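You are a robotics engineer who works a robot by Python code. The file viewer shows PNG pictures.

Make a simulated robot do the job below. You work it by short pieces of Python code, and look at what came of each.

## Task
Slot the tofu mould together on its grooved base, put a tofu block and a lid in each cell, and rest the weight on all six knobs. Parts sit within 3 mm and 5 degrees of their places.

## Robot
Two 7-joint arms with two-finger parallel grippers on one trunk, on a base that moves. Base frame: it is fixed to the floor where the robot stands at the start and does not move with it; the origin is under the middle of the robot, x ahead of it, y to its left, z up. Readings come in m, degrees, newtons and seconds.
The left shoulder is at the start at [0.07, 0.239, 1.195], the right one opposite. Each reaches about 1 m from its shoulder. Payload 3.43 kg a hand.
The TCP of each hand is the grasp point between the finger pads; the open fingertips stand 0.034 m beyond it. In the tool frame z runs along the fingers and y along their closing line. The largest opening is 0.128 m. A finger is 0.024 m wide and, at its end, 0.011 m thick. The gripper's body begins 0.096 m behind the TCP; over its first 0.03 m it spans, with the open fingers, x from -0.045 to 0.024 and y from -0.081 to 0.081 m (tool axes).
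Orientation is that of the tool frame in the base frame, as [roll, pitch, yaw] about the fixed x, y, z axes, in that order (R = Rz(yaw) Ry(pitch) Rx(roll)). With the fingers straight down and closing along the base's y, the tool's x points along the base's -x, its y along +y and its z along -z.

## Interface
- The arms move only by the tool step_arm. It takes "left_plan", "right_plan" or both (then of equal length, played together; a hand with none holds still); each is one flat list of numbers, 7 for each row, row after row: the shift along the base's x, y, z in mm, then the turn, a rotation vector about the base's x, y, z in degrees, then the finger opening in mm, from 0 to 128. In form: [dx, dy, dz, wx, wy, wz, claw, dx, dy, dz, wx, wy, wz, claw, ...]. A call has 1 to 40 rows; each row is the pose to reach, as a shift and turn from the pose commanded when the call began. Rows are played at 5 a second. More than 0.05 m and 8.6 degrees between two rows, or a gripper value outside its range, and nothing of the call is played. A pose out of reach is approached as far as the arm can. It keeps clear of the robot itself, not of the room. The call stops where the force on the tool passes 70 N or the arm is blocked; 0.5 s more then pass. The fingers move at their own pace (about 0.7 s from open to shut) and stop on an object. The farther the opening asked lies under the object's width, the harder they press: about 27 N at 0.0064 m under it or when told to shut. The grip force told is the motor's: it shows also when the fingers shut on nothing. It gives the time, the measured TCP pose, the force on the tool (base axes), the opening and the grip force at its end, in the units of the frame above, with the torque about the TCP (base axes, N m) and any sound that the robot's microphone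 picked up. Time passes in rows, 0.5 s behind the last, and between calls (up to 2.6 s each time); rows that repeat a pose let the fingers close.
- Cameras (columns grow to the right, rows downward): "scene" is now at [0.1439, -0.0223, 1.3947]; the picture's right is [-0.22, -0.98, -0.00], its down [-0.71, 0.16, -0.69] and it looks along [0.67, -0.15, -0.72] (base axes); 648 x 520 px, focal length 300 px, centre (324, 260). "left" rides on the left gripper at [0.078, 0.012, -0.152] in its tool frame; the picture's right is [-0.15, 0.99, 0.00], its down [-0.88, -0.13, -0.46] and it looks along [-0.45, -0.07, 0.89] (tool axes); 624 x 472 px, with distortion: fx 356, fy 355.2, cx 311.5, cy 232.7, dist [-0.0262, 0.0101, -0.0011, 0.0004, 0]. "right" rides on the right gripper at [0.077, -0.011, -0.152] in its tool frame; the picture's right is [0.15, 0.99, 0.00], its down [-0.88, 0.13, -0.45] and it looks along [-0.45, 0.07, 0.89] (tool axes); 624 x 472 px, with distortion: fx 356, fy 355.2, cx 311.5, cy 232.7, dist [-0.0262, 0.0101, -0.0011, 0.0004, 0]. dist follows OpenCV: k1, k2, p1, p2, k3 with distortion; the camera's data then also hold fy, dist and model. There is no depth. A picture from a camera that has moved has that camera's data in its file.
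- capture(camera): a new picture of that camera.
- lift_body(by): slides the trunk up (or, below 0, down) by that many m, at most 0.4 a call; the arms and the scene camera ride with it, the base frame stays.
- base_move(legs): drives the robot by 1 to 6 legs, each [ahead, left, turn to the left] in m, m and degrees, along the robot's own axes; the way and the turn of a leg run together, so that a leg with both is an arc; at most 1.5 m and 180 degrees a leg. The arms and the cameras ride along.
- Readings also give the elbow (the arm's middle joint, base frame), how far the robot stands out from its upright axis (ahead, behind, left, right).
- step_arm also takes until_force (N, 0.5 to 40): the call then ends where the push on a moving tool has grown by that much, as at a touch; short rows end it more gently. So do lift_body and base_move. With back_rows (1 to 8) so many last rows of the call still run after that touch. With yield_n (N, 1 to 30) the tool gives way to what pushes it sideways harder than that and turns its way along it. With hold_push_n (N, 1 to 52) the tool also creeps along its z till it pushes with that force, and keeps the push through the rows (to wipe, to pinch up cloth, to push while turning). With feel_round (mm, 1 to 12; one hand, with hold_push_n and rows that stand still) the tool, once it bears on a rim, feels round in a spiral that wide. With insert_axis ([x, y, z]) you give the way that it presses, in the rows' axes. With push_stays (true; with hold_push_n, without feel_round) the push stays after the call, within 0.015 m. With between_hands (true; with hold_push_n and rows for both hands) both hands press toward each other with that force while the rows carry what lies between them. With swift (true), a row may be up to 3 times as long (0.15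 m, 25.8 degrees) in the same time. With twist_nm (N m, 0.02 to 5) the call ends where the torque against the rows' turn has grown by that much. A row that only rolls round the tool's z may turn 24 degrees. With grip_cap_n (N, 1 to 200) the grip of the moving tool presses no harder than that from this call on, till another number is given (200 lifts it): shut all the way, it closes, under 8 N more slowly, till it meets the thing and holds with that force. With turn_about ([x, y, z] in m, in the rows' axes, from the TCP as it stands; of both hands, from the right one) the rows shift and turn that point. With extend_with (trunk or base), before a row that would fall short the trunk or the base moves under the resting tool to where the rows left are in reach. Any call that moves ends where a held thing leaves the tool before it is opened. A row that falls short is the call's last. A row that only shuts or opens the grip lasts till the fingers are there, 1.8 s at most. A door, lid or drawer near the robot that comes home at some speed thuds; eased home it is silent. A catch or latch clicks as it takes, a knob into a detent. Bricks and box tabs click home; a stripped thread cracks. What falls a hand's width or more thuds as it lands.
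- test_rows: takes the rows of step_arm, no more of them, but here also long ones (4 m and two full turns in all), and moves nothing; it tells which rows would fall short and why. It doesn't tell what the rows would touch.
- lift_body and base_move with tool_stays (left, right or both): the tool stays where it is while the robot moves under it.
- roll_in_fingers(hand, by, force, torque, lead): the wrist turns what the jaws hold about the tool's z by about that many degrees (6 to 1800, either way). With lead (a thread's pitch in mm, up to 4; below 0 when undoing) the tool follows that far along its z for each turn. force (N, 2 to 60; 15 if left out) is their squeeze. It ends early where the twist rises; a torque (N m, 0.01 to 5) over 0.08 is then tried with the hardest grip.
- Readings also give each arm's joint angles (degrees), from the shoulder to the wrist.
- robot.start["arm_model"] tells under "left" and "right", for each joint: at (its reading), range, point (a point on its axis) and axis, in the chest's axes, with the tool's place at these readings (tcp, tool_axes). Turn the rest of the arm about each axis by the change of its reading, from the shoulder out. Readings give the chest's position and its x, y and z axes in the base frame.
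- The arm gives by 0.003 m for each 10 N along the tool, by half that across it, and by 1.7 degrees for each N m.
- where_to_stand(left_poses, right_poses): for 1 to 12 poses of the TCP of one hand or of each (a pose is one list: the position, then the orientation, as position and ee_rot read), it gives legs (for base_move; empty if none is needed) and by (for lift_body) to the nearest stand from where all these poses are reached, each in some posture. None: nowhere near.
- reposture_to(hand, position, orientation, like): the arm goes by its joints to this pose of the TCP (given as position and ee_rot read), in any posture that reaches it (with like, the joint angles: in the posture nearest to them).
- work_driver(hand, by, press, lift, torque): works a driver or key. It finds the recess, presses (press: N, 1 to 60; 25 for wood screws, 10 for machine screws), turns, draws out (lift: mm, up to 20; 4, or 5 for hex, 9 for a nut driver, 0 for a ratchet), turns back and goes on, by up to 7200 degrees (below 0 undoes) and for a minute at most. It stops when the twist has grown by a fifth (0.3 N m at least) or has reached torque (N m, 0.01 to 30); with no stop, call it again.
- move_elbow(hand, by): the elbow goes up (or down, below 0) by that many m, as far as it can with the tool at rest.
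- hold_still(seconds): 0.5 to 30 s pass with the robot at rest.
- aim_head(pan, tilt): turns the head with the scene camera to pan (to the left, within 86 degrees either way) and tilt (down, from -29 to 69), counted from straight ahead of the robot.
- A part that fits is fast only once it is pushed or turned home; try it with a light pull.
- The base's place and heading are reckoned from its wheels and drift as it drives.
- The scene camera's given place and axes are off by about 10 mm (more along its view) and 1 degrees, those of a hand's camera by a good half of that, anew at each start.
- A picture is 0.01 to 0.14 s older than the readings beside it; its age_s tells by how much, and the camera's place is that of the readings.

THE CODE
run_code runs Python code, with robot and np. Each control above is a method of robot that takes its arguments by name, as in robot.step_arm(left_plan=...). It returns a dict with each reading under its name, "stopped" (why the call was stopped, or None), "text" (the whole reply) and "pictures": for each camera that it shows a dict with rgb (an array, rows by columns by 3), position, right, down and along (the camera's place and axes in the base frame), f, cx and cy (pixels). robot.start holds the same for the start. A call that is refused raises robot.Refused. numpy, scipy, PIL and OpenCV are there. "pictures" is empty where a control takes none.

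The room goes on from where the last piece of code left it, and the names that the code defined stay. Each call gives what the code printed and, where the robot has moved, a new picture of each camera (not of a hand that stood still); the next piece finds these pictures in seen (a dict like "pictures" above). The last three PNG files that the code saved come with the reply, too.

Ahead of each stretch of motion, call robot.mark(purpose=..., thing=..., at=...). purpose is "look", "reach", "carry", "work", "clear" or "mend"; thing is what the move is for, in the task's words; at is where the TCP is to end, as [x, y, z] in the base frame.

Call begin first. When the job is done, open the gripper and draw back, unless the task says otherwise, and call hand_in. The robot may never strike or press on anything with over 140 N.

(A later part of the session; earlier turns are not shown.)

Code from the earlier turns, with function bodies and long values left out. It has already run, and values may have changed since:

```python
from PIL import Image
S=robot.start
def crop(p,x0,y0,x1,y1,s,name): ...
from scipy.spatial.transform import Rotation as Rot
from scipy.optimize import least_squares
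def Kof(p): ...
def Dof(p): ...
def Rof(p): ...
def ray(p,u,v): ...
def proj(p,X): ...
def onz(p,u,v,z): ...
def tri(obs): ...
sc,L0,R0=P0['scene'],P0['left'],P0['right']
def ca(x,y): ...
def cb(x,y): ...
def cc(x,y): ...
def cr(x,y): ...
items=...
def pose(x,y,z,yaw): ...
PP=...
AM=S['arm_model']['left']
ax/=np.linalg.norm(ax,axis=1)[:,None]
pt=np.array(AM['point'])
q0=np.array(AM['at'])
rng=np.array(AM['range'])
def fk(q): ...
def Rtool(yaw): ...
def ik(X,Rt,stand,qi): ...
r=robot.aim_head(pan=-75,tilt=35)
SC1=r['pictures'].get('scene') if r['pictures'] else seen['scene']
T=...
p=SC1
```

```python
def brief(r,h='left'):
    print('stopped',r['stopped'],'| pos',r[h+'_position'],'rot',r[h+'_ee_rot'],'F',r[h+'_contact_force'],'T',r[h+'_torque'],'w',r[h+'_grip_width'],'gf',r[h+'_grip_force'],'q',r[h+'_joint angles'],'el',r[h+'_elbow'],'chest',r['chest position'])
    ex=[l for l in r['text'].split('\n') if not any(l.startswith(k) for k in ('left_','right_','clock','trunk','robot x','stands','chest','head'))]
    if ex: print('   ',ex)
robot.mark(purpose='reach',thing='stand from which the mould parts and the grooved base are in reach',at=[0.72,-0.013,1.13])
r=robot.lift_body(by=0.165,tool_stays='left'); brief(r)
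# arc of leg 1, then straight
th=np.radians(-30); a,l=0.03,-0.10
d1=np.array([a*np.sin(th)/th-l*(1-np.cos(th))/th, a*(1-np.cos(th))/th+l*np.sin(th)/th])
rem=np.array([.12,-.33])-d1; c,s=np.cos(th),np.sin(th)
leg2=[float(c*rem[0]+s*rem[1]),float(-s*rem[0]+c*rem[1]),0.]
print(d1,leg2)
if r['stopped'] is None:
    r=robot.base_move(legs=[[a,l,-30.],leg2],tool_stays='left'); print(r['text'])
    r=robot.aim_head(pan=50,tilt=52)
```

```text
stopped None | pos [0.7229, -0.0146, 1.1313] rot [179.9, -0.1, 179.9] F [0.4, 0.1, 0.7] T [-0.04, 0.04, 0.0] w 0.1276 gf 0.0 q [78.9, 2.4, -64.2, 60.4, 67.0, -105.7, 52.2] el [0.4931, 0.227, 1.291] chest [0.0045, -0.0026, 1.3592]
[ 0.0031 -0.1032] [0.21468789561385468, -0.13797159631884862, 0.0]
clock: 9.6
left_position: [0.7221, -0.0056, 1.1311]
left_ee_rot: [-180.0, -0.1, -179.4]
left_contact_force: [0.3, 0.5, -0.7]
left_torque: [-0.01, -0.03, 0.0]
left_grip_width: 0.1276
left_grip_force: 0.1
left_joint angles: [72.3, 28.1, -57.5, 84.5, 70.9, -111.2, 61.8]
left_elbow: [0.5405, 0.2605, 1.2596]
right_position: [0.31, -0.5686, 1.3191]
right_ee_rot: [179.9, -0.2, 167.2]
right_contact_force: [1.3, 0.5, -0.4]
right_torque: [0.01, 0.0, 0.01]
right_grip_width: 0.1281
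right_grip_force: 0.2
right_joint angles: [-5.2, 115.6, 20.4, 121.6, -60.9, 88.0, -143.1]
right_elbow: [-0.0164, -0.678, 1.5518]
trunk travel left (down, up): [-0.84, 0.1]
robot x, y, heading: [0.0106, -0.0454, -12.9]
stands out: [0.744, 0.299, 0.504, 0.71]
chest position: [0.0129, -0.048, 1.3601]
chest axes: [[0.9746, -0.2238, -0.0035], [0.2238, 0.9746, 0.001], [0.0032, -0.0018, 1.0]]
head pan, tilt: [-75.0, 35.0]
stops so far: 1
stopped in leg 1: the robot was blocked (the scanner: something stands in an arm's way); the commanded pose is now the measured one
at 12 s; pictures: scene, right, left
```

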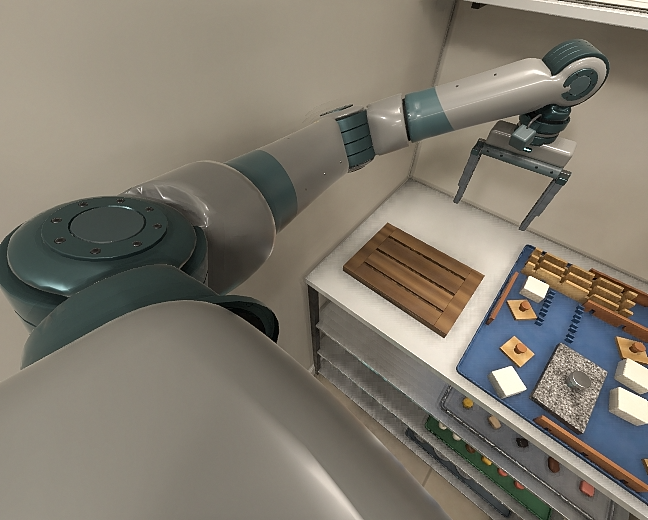

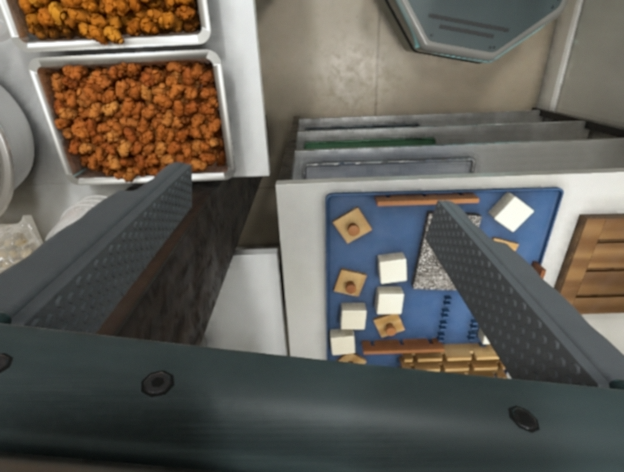

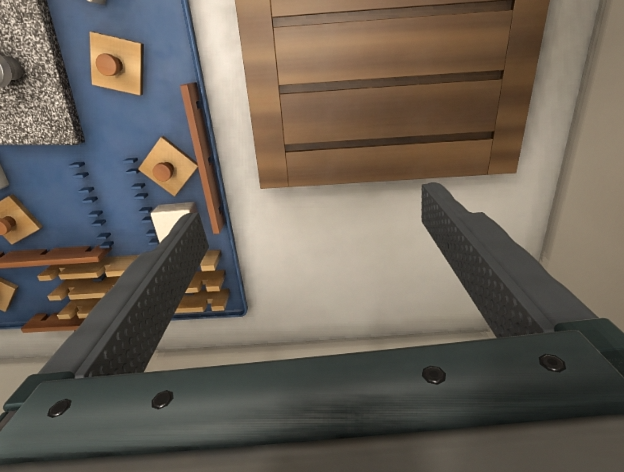

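```python
SC2=seen['scene'];L1=seen['left'];R1=seen['right']
print({a:b for a,b in SC2.items() if a!='rgb'})
crop(SC2,420,0,648,120,5,'a.png');crop(SC1,0,0,160,120,6,'b.png');crop(sc,200,0,560,60,4,'c.png')
def onplane(p,u,v,n,d):
    o,r_=ray(p,u,v);n=np.array(n,float);return o+r_*(d-n@o)/(n@r_)
for uv in [(470,2),(560,13),(647,30),(478,8)]:
    print(uv,[np.round(onplane(SC2,*uv,[1,0,0],x),3) for x in (.8,.9,1.0,1.09)])
for uv in [(28,40),(28,47),(0,47)]:
    print(uv,[np.round(onplane(SC1,*uv,[1,0,0],x),3) for x in (.8,.9,1.0,1.05)])
print('wall corner',onplane(SC2,456,0,[1,0,0],1.1),onplane(SC2,410,178,[1,0,0],1.1))
```

```text
{'position': array([ 0.1301, -0.0084,  1.5513]), 'right': array([ 0.6029, -0.7978, -0.0034]), 'down': array([-0.6311, -0.4743, -0.6138]), 'along': array([ 0.4881,  0.3722, -0.7894]), 'f': 299.5, 'cx': 324.0, 'cy': 260.0, 'age_s': 0.101}
(470, 2) [array([0.8  , 0.19 , 1.419]), array([0.9  , 0.219, 1.399]), array([1.   , 0.249, 1.379]), array([1.09 , 0.275, 1.361])]
(560, 13) [array([0.8  , 0.052, 1.422]), array([0.9  , 0.062, 1.403]), array([1.   , 0.071, 1.384]), array([1.09 , 0.079, 1.366])]
(647, 30) [array([ 0.8  , -0.06 ,  1.419]), array([ 0.9  , -0.067,  1.399]), array([ 1.   , -0.075,  1.379]), array([ 1.09 , -0.082,  1.361])]
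(478, 8) [array([0.8  , 0.174, 1.413]), array([0.9  , 0.201, 1.392]), array([1.   , 0.228, 1.371]), array([1.09 , 0.252, 1.353])]
(28, 40) [array([ 0.8  , -0.631,  1.426]), array([ 0.9  , -0.705,  1.427]), array([ 1.   , -0.778,  1.429]), array([ 1.05 , -0.815,  1.43 ])]
(28, 47) [array([ 0.8  , -0.625,  1.415]), array([ 0.9  , -0.698,  1.415]), array([ 1.   , -0.771,  1.415]), array([ 1.05 , -0.807,  1.415])]
(0, 47) [array([ 0.8  , -0.577,  1.415]), array([ 0.9  , -0.644,  1.415]), array([ 1.   , -0.71 ,  1.415]), array([ 1.05 , -0.743,  1.415])]
wall corner [1.1    0.3137 1.359 ] [1.1    0.3091 0.8275]
at 12 s; pictures: a.png, b.png, c.png
```

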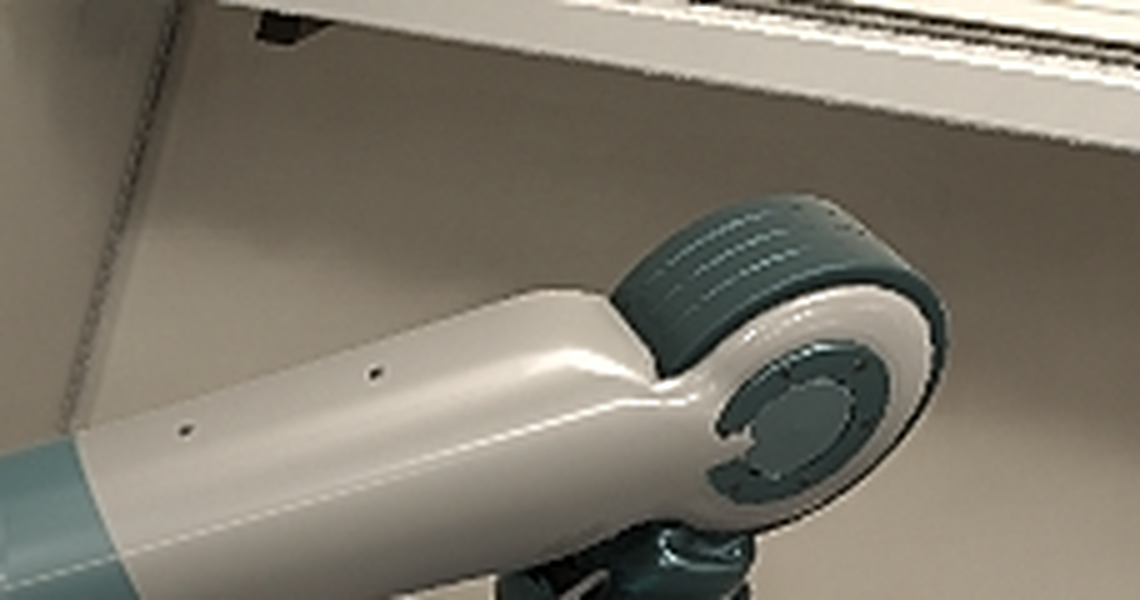

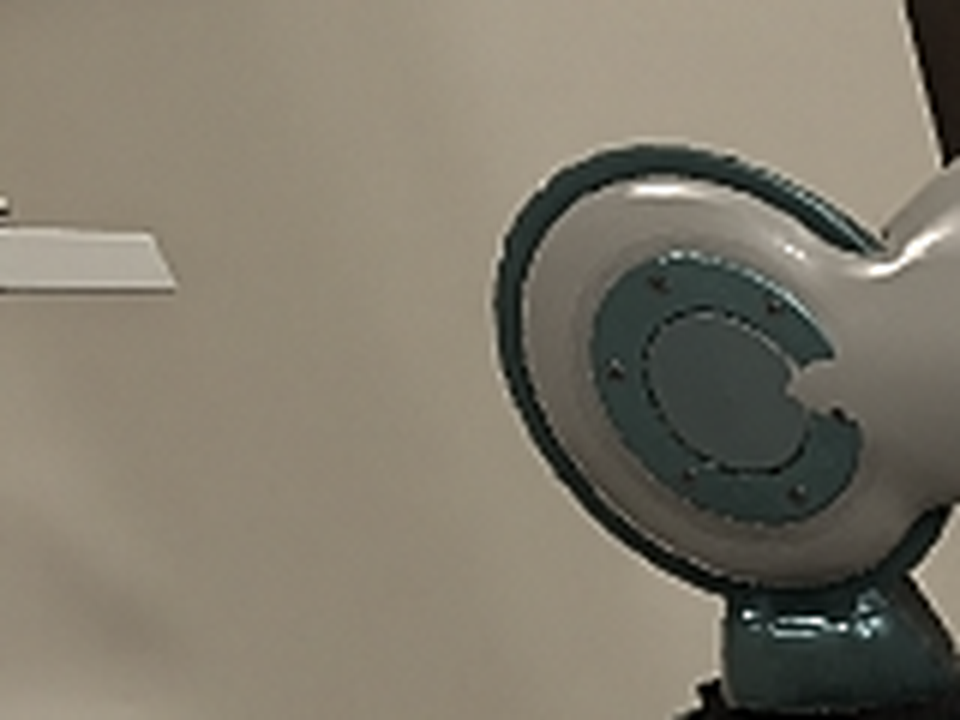

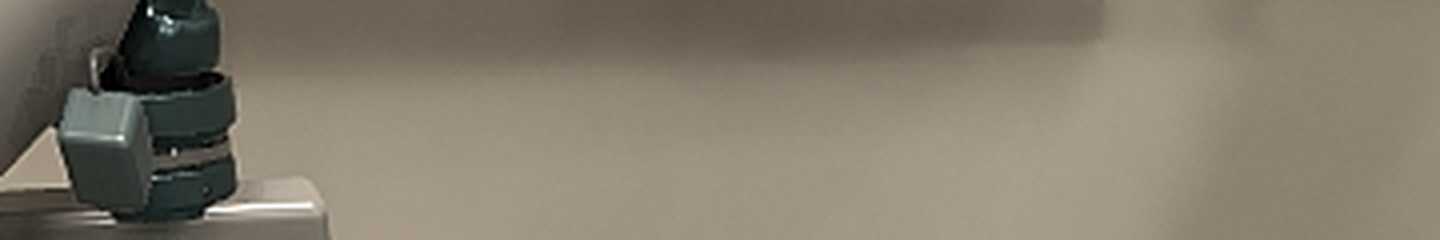

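```python
LOG=[]
def Rrpy(e): return Rot.from_euler('xyz',e,degrees=True).as_matrix()
def logpic(r,tag,p=None):
    p=p if p is not None else r['pictures']['left']
    e=dict(tag=tag,p=p,pos=np.array(r['left_position']),R=Rrpy(r['left_ee_rot']),w=r['left_grip_width'],q=r['left_joint angles'])
    LOG.append(e); return e
def rel(e):
    return e['R'].T@(e['p']['position']-e['pos'])*1000, Rot.from_matrix(e['R'].T@Rof(e['p'])).as_euler('xyz',degrees=True)
print(rel(logpic(S,'start')))
rc=robot.capture(camera='left'); print(rc.keys()); 
print(rel(logpic(r,'s1',rc['pictures']['left'])))
CMD=dict(p=np.array(r['left_position']),R=Rrpy(r['left_ee_rot']),c=128.)
def yawof(R): return np.degrees(np.arctan2(R[1,0],R[0,0]))
def mkrows(wps,v=40.,w=7.5,blend=0.04,vend=None,ease=True,hold=0):
    """wps: (x,y,z,yaw,claw); smooth path from the commanded pose"""
    y0=yawof(CMD['R']); y0+=360*round((wps[0][3]-y0)/360)
    P=[np.r_[CMD['p']*1000,y0,CMD['c']]]+[np.r_[np.array(x[:3])*1000,x[3],x[4]] for x in wps]
    def dist(a,b): return max(np.linalg.norm(a[:3]-b[:3])/v,abs(a[3]-b[3])/w,1e-6)
    pts=[P[0]]
    for i in range(1,len(P)-1):
        a,b,c=P[i-1],P[i],P[i+1]
        fa=min(.5,blend*1000/max(np.linalg.norm(a[:3]-b[:3]),1e-3));fc=min(.5,blend*1000/max(np.linalg.norm(c[:3]-b[:3]),1e-3))
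        A=b+(a-b)*fa;C=b+(c-b)*fc
        for t in np.linspace(0,1,12): pts.append((1-t)**2*A+2*t*(1-t)*b+t*t*C)
    pts.append(P[-1]);pts=np.array(pts)
    s=np.r_[0,np.cumsum([dist(a,b) for a,b in zip(pts[:-1],pts[1:])])];Ls=s[-1]
    if ease:
        ramp=2.5;Tt=Ls+ramp if Ls>ramp else 2*np.sqrt(Ls*ramp)
        n=max(1,int(np.ceil(Tt)));t=np.linspace(0,1,400);fr=min(.5,ramp/max(Tt,1e-6))
        vel=np.minimum(1,np.minimum(t,1-t)/fr);cs=np.cumsum(vel);cs=cs/cs[-1]*Ls
        ss=np.interp(np.arange(1,n+1)/n,t,cs)
    else:
        n=max(1,int(np.ceil(Ls-1e-6)));ss=np.arange(1,n+1)/n*Ls
    Q=np.array([np.interp(ss,s,pts[:,k]) for k in range(5)]).T;Q[-1]=P[-1]
    tilt0=Rot.from_matrix(Rtool(y0).T@CMD['R']).as_rotvec();tilt1=np.radians(CMD.get('tilt',np.zeros(3)))
    rows=[]
    for qq,f in zip(Q,ss/Ls):
        Rt=Rtool(qq[3])@Rot.from_rotvec(tilt0*(1-f)+tilt1*f).as_matrix()
        rows.append(np.r_[qq[:3]-P[0][:3],Rot.from_matrix(Rt@CMD['R'].T).as_rotvec(degrees=True),np.clip(qq[4],0,128)])
    rows+= [rows[-1]]*hold
    return np.array(rows)
LAST={}
def play(rows,tag=None,quiet=False,**kw):
    r=robot.step_arm(left_plan=[float(round(x,3)) for x in np.array(rows).ravel()],**kw)
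    if r['stopped'] is None:
        CMD['p']=CMD['p']+rows[-1][:3]/1000;CMD['R']=Rot.from_rotvec(rows[-1][3:6],degrees=True).as_matrix()@CMD['R']
    else:
        CMD['p']=np.array(r['left_position']);CMD['R']=Rrpy(r['left_ee_rot'])
    CMD['c']=float(rows[-1][6]);LAST['r']=r
    if not quiet: brief(r)
    if tag:
        c=robot.capture(camera='left'); logpic(c if 'left_position' in c else r,tag,c['pictures']['left'])
    return r
def go(wps,tag=None,v=40.,w=7.5,blend=.04,ease=True,hold=0,quiet=False,**kw):
    return play(mkrows(wps,v,w,blend,ease=ease,hold=hold),tag,quiet,**kw)
def test(wps,**k):
    t=robot.test_rows(left_plan=[float(round(x,3)) for x in mkrows(wps,**k).ravel()]);print(t['text'])
test([(.72,-.06,1.06,140,128),(.77,-.15,1.04,90,128)])
```

```text
(array([  76.9797,    9.5294, -150.8495]), array([-27.1566,  -0.1059,  98.3353]))
dict_keys(['stopped', 'text', 'taken', 'pictures'])
(array([  77.2346,   12.7067, -150.8654]), array([-27.0561,  -0.0364,  98.3361]))
every row is in reach
at 12 s; pictures: scene
```

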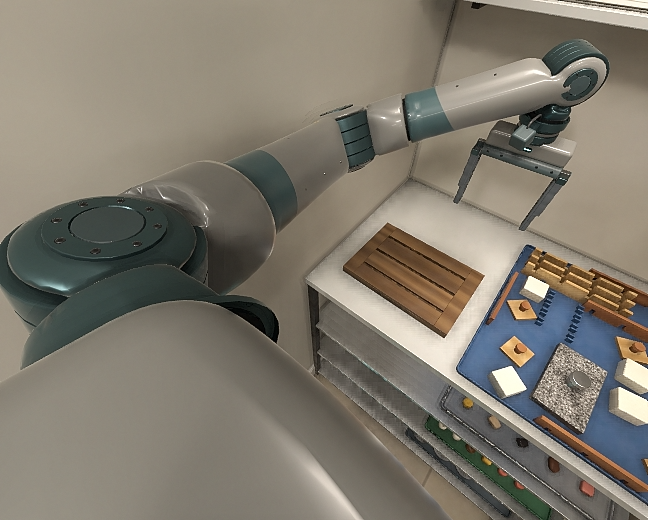

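```python
print(rc['text'],rc['taken'])
print({a:b for a,b in rc['pictures']['left'].items() if a!='rgb'})
print({a:b for a,b in L1.items() if a!='rgb'})
print(r['text'])
robot.mark(purpose='reach',thing='first long wall of the mould',at=[.77,-.15,1.04])
r=go([(.72,-.06,1.07,140,128)],tag='a1');print(rel(LOG[-1]))
Image.fromarray(LOG[-1]['p']['rgb']).save('a.png')
r=go([(.77,-.15,1.04,90,128)],tag='a2');print(rel(LOG[-1]));print(CMD)
```

```text
taken 
{'position': array([0.645 , 0.0063, 1.2821]), 'right': array([ 0.1346,  0.9909, -0.0009]), 'down': array([ 0.8833, -0.1196,  0.4533]), 'along': array([ 0.4491, -0.0618, -0.8913]), 'f': 356.0, 'cx': 311.5, 'cy': 232.7, 'fy': 355.2, 'dist': array([-0.0262,  0.0101, -0.0011,  0.0004,  0.    ]), 'model': 'radial', 'age_s': 0.121}
{'position': array([0.645 , 0.0063, 1.2821]), 'right': array([ 0.1346,  0.9909, -0.0009]), 'down': array([ 0.8833, -0.1196,  0.4533]), 'along': array([ 0.4491, -0.0618, -0.8913]), 'f': 356.0, 'cx': 311.5, 'cy': 232.7, 'fy': 355.2, 'dist': array([-0.0262,  0.0101, -0.0011,  0.0004,  0.    ]), 'model': 'radial', 'age_s': 0.121}
clock: 12.1
left_position: [0.7221, -0.0056, 1.1311]
left_ee_rot: [-180.0, -0.1, -179.4]
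left_contact_force: [0.0, -1.7, 0.4]
left_torque: [0.02, 0.02, 0.02]
left_grip_width: 0.1276
left_grip_force: 0.0
left_joint angles: [72.3, 28.1, -57.5, 84.5, 70.9, -111.2, 61.8]
left_elbow: [0.5405, 0.2605, 1.2596]
right_position: [0.31, -0.5686, 1.3191]
right_ee_rot: [179.9, -0.2, 167.2]
right_contact_force: [0.6, 0.2, -0.9]
right_torque: [0.0, 0.01, -0.01]
right_grip_width: 0.1281
right_grip_force: 0.0
right_joint angles: [-5.2, 115.6, 20.3, 121.6, -60.9, 88.0, -143.1]
right_elbow: [-0.0164, -0.678, 1.5518]
trunk travel left (down, up): [-0.84, 0.1]
robot x, y, heading: [0.0106, -0.0454, -12.9]
stands out: [0.744, 0.299, 0.504, 0.71]
chest position: [0.013, -0.048, 1.3601]
chest axes: [[0.9746, -0.2238, -0.0036], [0.2238, 0.9746, 0.001], [0.0032, -0.0018, 1.0]]
head pan, tilt: [50.0, 52.0]
stops so far: 1
stopped None | pos [0.7215, -0.0572, 1.0723] rot [179.9, 0.1, 139.8] F [-0.1, -0.1, -0.7] T [-0.01, -0.02, 0.03] w 0.1276 gf 0.0 q [76.0, 25.2, -73.7, 80.2, 75.5, -97.6, 25.1] el [0.5472, 0.2341, 1.2703] chest [0.013, -0.0482, 1.3603]
    ["left joints allow a turn about the tool's z of: [190.0, -150.0]", 'stops so far: 1']
(array([  78.3316,    9.9128, -150.0199]), array([-26.998 ,   0.0052,  98.2699]))
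stopped None | pos [0.7704, -0.148, 1.0407] rot [-179.5, -0.1, 90.2] F [-0.3, -0.4, -0.1] T [-0.02, 0.01, -0.01] w 0.1276 gf 0.1 q [78.6, 9.2, -78.6, 52.7, 75.5, -90.8, -34.5] el [0.5456, 0.1127, 1.2814] chest [0.0143, -0.0477, 1.3609]
    ["left joints allow a turn about the tool's z of: [130.0, -210.0]", 'stops so far: 1']
(array([  77.4211,   10.5594, -150.163 ]), array([-27.0989,   0.0866,  98.3875]))
{'p': array([ 0.77, -0.15,  1.04]), 'R': array([[ 0.,  1.,  0.],
       [ 1., -0., -0.],
       [-0.,  0., -1.]]), 'c': 128.0}
at 17 s; pictures: scene, left, a.png
```

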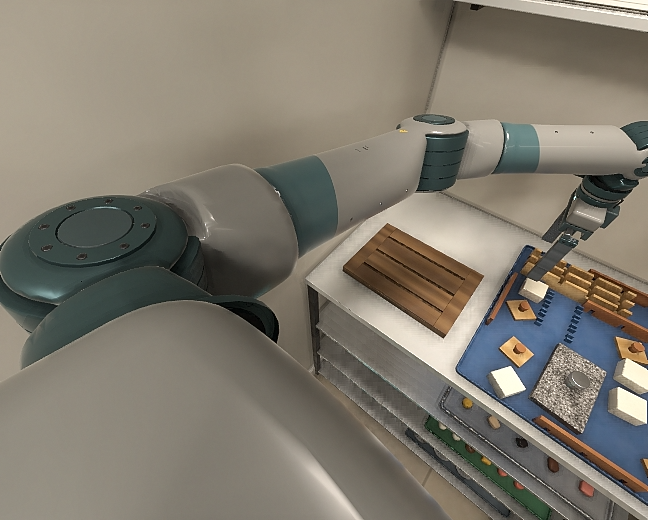

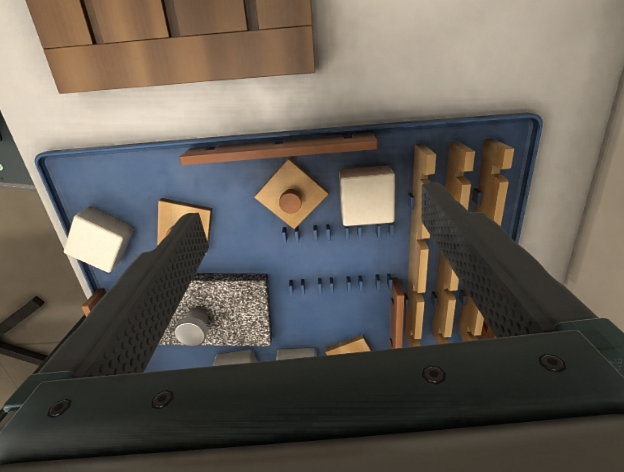

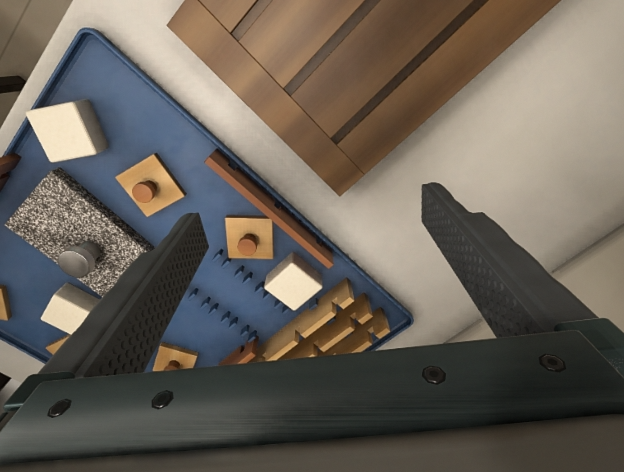

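```python
def arc(cur,tgt):
    h=np.radians(cur[2]);th=np.radians(tgt[2]-cur[2]);d=np.array(tgt[:2])-cur[:2]
    db=np.array([np.cos(h)*d[0]+np.sin(h)*d[1],-np.sin(h)*d[0]+np.cos(h)*d[1]])
    M=np.array([[np.sin(th)/th,-(1-np.cos(th))/th],[(1-np.cos(th))/th,np.sin(th)/th]])
    a,l=np.linalg.solve(M,db);return [float(a),float(l),float(np.degrees(th))]
leg=arc(np.array(r['robot x, y, heading']),(.12,-.33,-30));print(leg)
robot.mark(purpose='reach',thing='stand from which the mould parts and the grooved base are in reach',at=[.77,-.15,1.04])
r=robot.base_move(legs=[leg],tool_stays='left');print(r['text'])
logpic(r,'b1',robot.capture(camera='left')['pictures']['left']);print(rel(LOG[-1]))
```

```text
[0.2066639187732484, -0.22571816514729512, -17.1]
clock: 24.1
left_position: [0.7728, -0.1571, 1.0406]
left_ee_rot: [-179.9, 0.1, 90.3]
left_contact_force: [0.2, 0.5, -0.4]
left_torque: [0.0, 0.01, 0.01]
left_grip_width: 0.1276
left_grip_force: 0.1
left_joint angles: [64.3, 78.5, -74.0, 114.4, 81.6, -83.5, -24.3]
left_elbow: [0.6008, 0.1332, 1.3201]
right_position: [0.2591, -0.9292, 1.3194]
right_ee_rot: [179.9, -0.2, 150.3]
right_contact_force: [0.0, 0.0, 0.1]
right_torque: [0.01, 0.01, -0.01]
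right_grip_width: 0.1281
right_grip_force: 0.0
right_joint angles: [-5.7, 115.6, 20.3, 121.6, -61.2, 87.7, -143.1]
right_elbow: [-0.0836, -0.9432, 1.5552]
trunk travel left (down, up): [-0.843, 0.097]
robot x, y, heading: [0.1222, -0.3445, -29.9]
stands out: [0.549, 0.299, 0.729, 0.707]
chest position: [0.1255, -0.3442, 1.3618]
chest axes: [[0.8683, -0.4961, -0.0026], [0.4961, 0.8683, -0.0003], [0.0024, -0.001, 1.0]]
head pan, tilt: [50.0, 52.0]
stops so far: 1
(array([  76.6756,   11.4387, -151.4542]), array([-27.0524,   0.1281,  98.4675]))
at 24 s; pictures: scene, right, left
```

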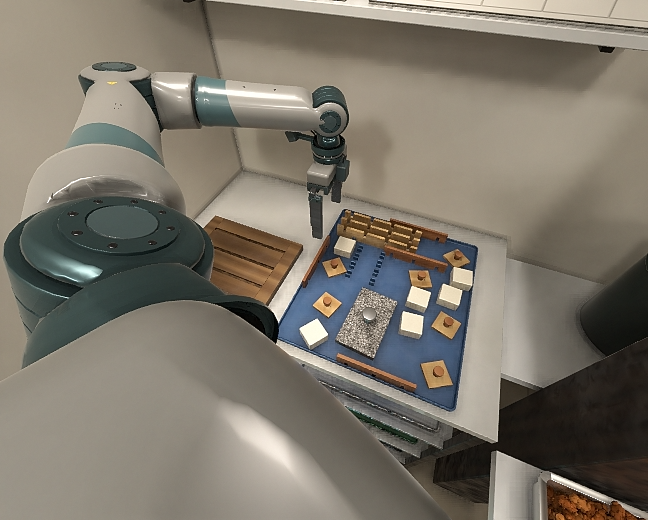

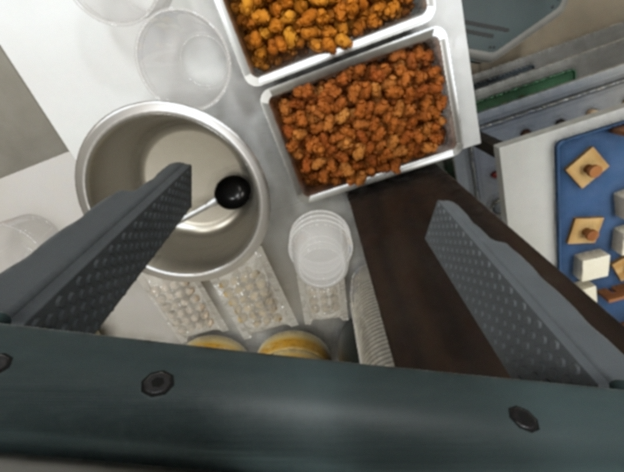

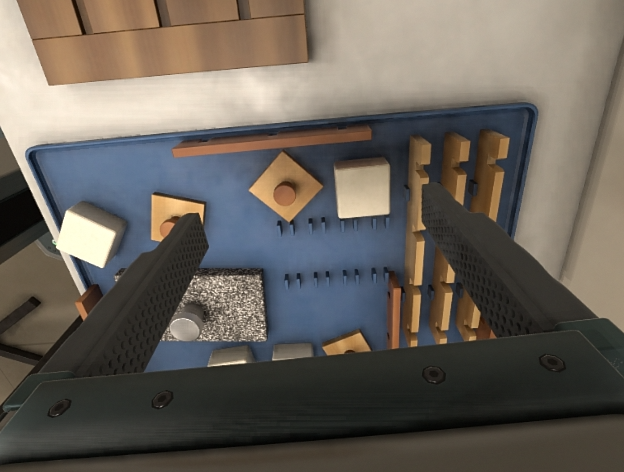

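```python
CMD.update(p=np.array(r['left_position']),R=Rrpy(r['left_ee_rot']));LAST['r']=r
SC3=seen['scene']
from PIL import ImageDraw
def gcrop(p,x0,y0,x1,y1,s,name,step=20,lines=None,gamma=1.):
    a=p['rgb'][y0:y1,x0:x1]
    if gamma!=1: a=(255*(a/255.)**gamma).astype(np.uint8)
    im=Image.fromarray(a).resize(((x1-x0)*s,(y1-y0)*s),Image.BICUBIC);d=ImageDraw.Draw(im)
    for x in range(-(-x0//step)*step,x1,step):
        X=(x-x0+.5)*s;d.line([X,0,X,8],fill=(255,0,0));d.text((X+2,8),str(x),fill=(255,0,0))
    for y in range(-(-y0//step)*step,y1,step):
        Y=(y-y0+.5)*s;d.line([0,Y,8,Y],fill=(255,0,0));d.text((10,Y-4),str(y),fill=(255,0,0))
    for l in (lines or []):
        pts,col=l
        pts=[((u-x0+.5)*s,(v-y0+.5)*s) for u,v in pts]
        if len(pts)==1: d.ellipse([pts[0][0]-1.5,pts[0][1]-1.5,pts[0][0]+1.5,pts[0][1]+1.5],fill=col)
        else: d.line(pts,fill=col)
    im.save(name)
print([e['tag'] for e in LOG])
gcrop(LOG[2]['p'],0,0,440,360,3,'a.png');gcrop(LOG[3]['p'],20,0,560,360,3,'b.png');gcrop(SC3,270,190,490,420,6,'c.png')
```

```text
['start', 's1', 'a1', 'a2', 'b1']
at 24 s; pictures: a.png, b.png, c.png
```

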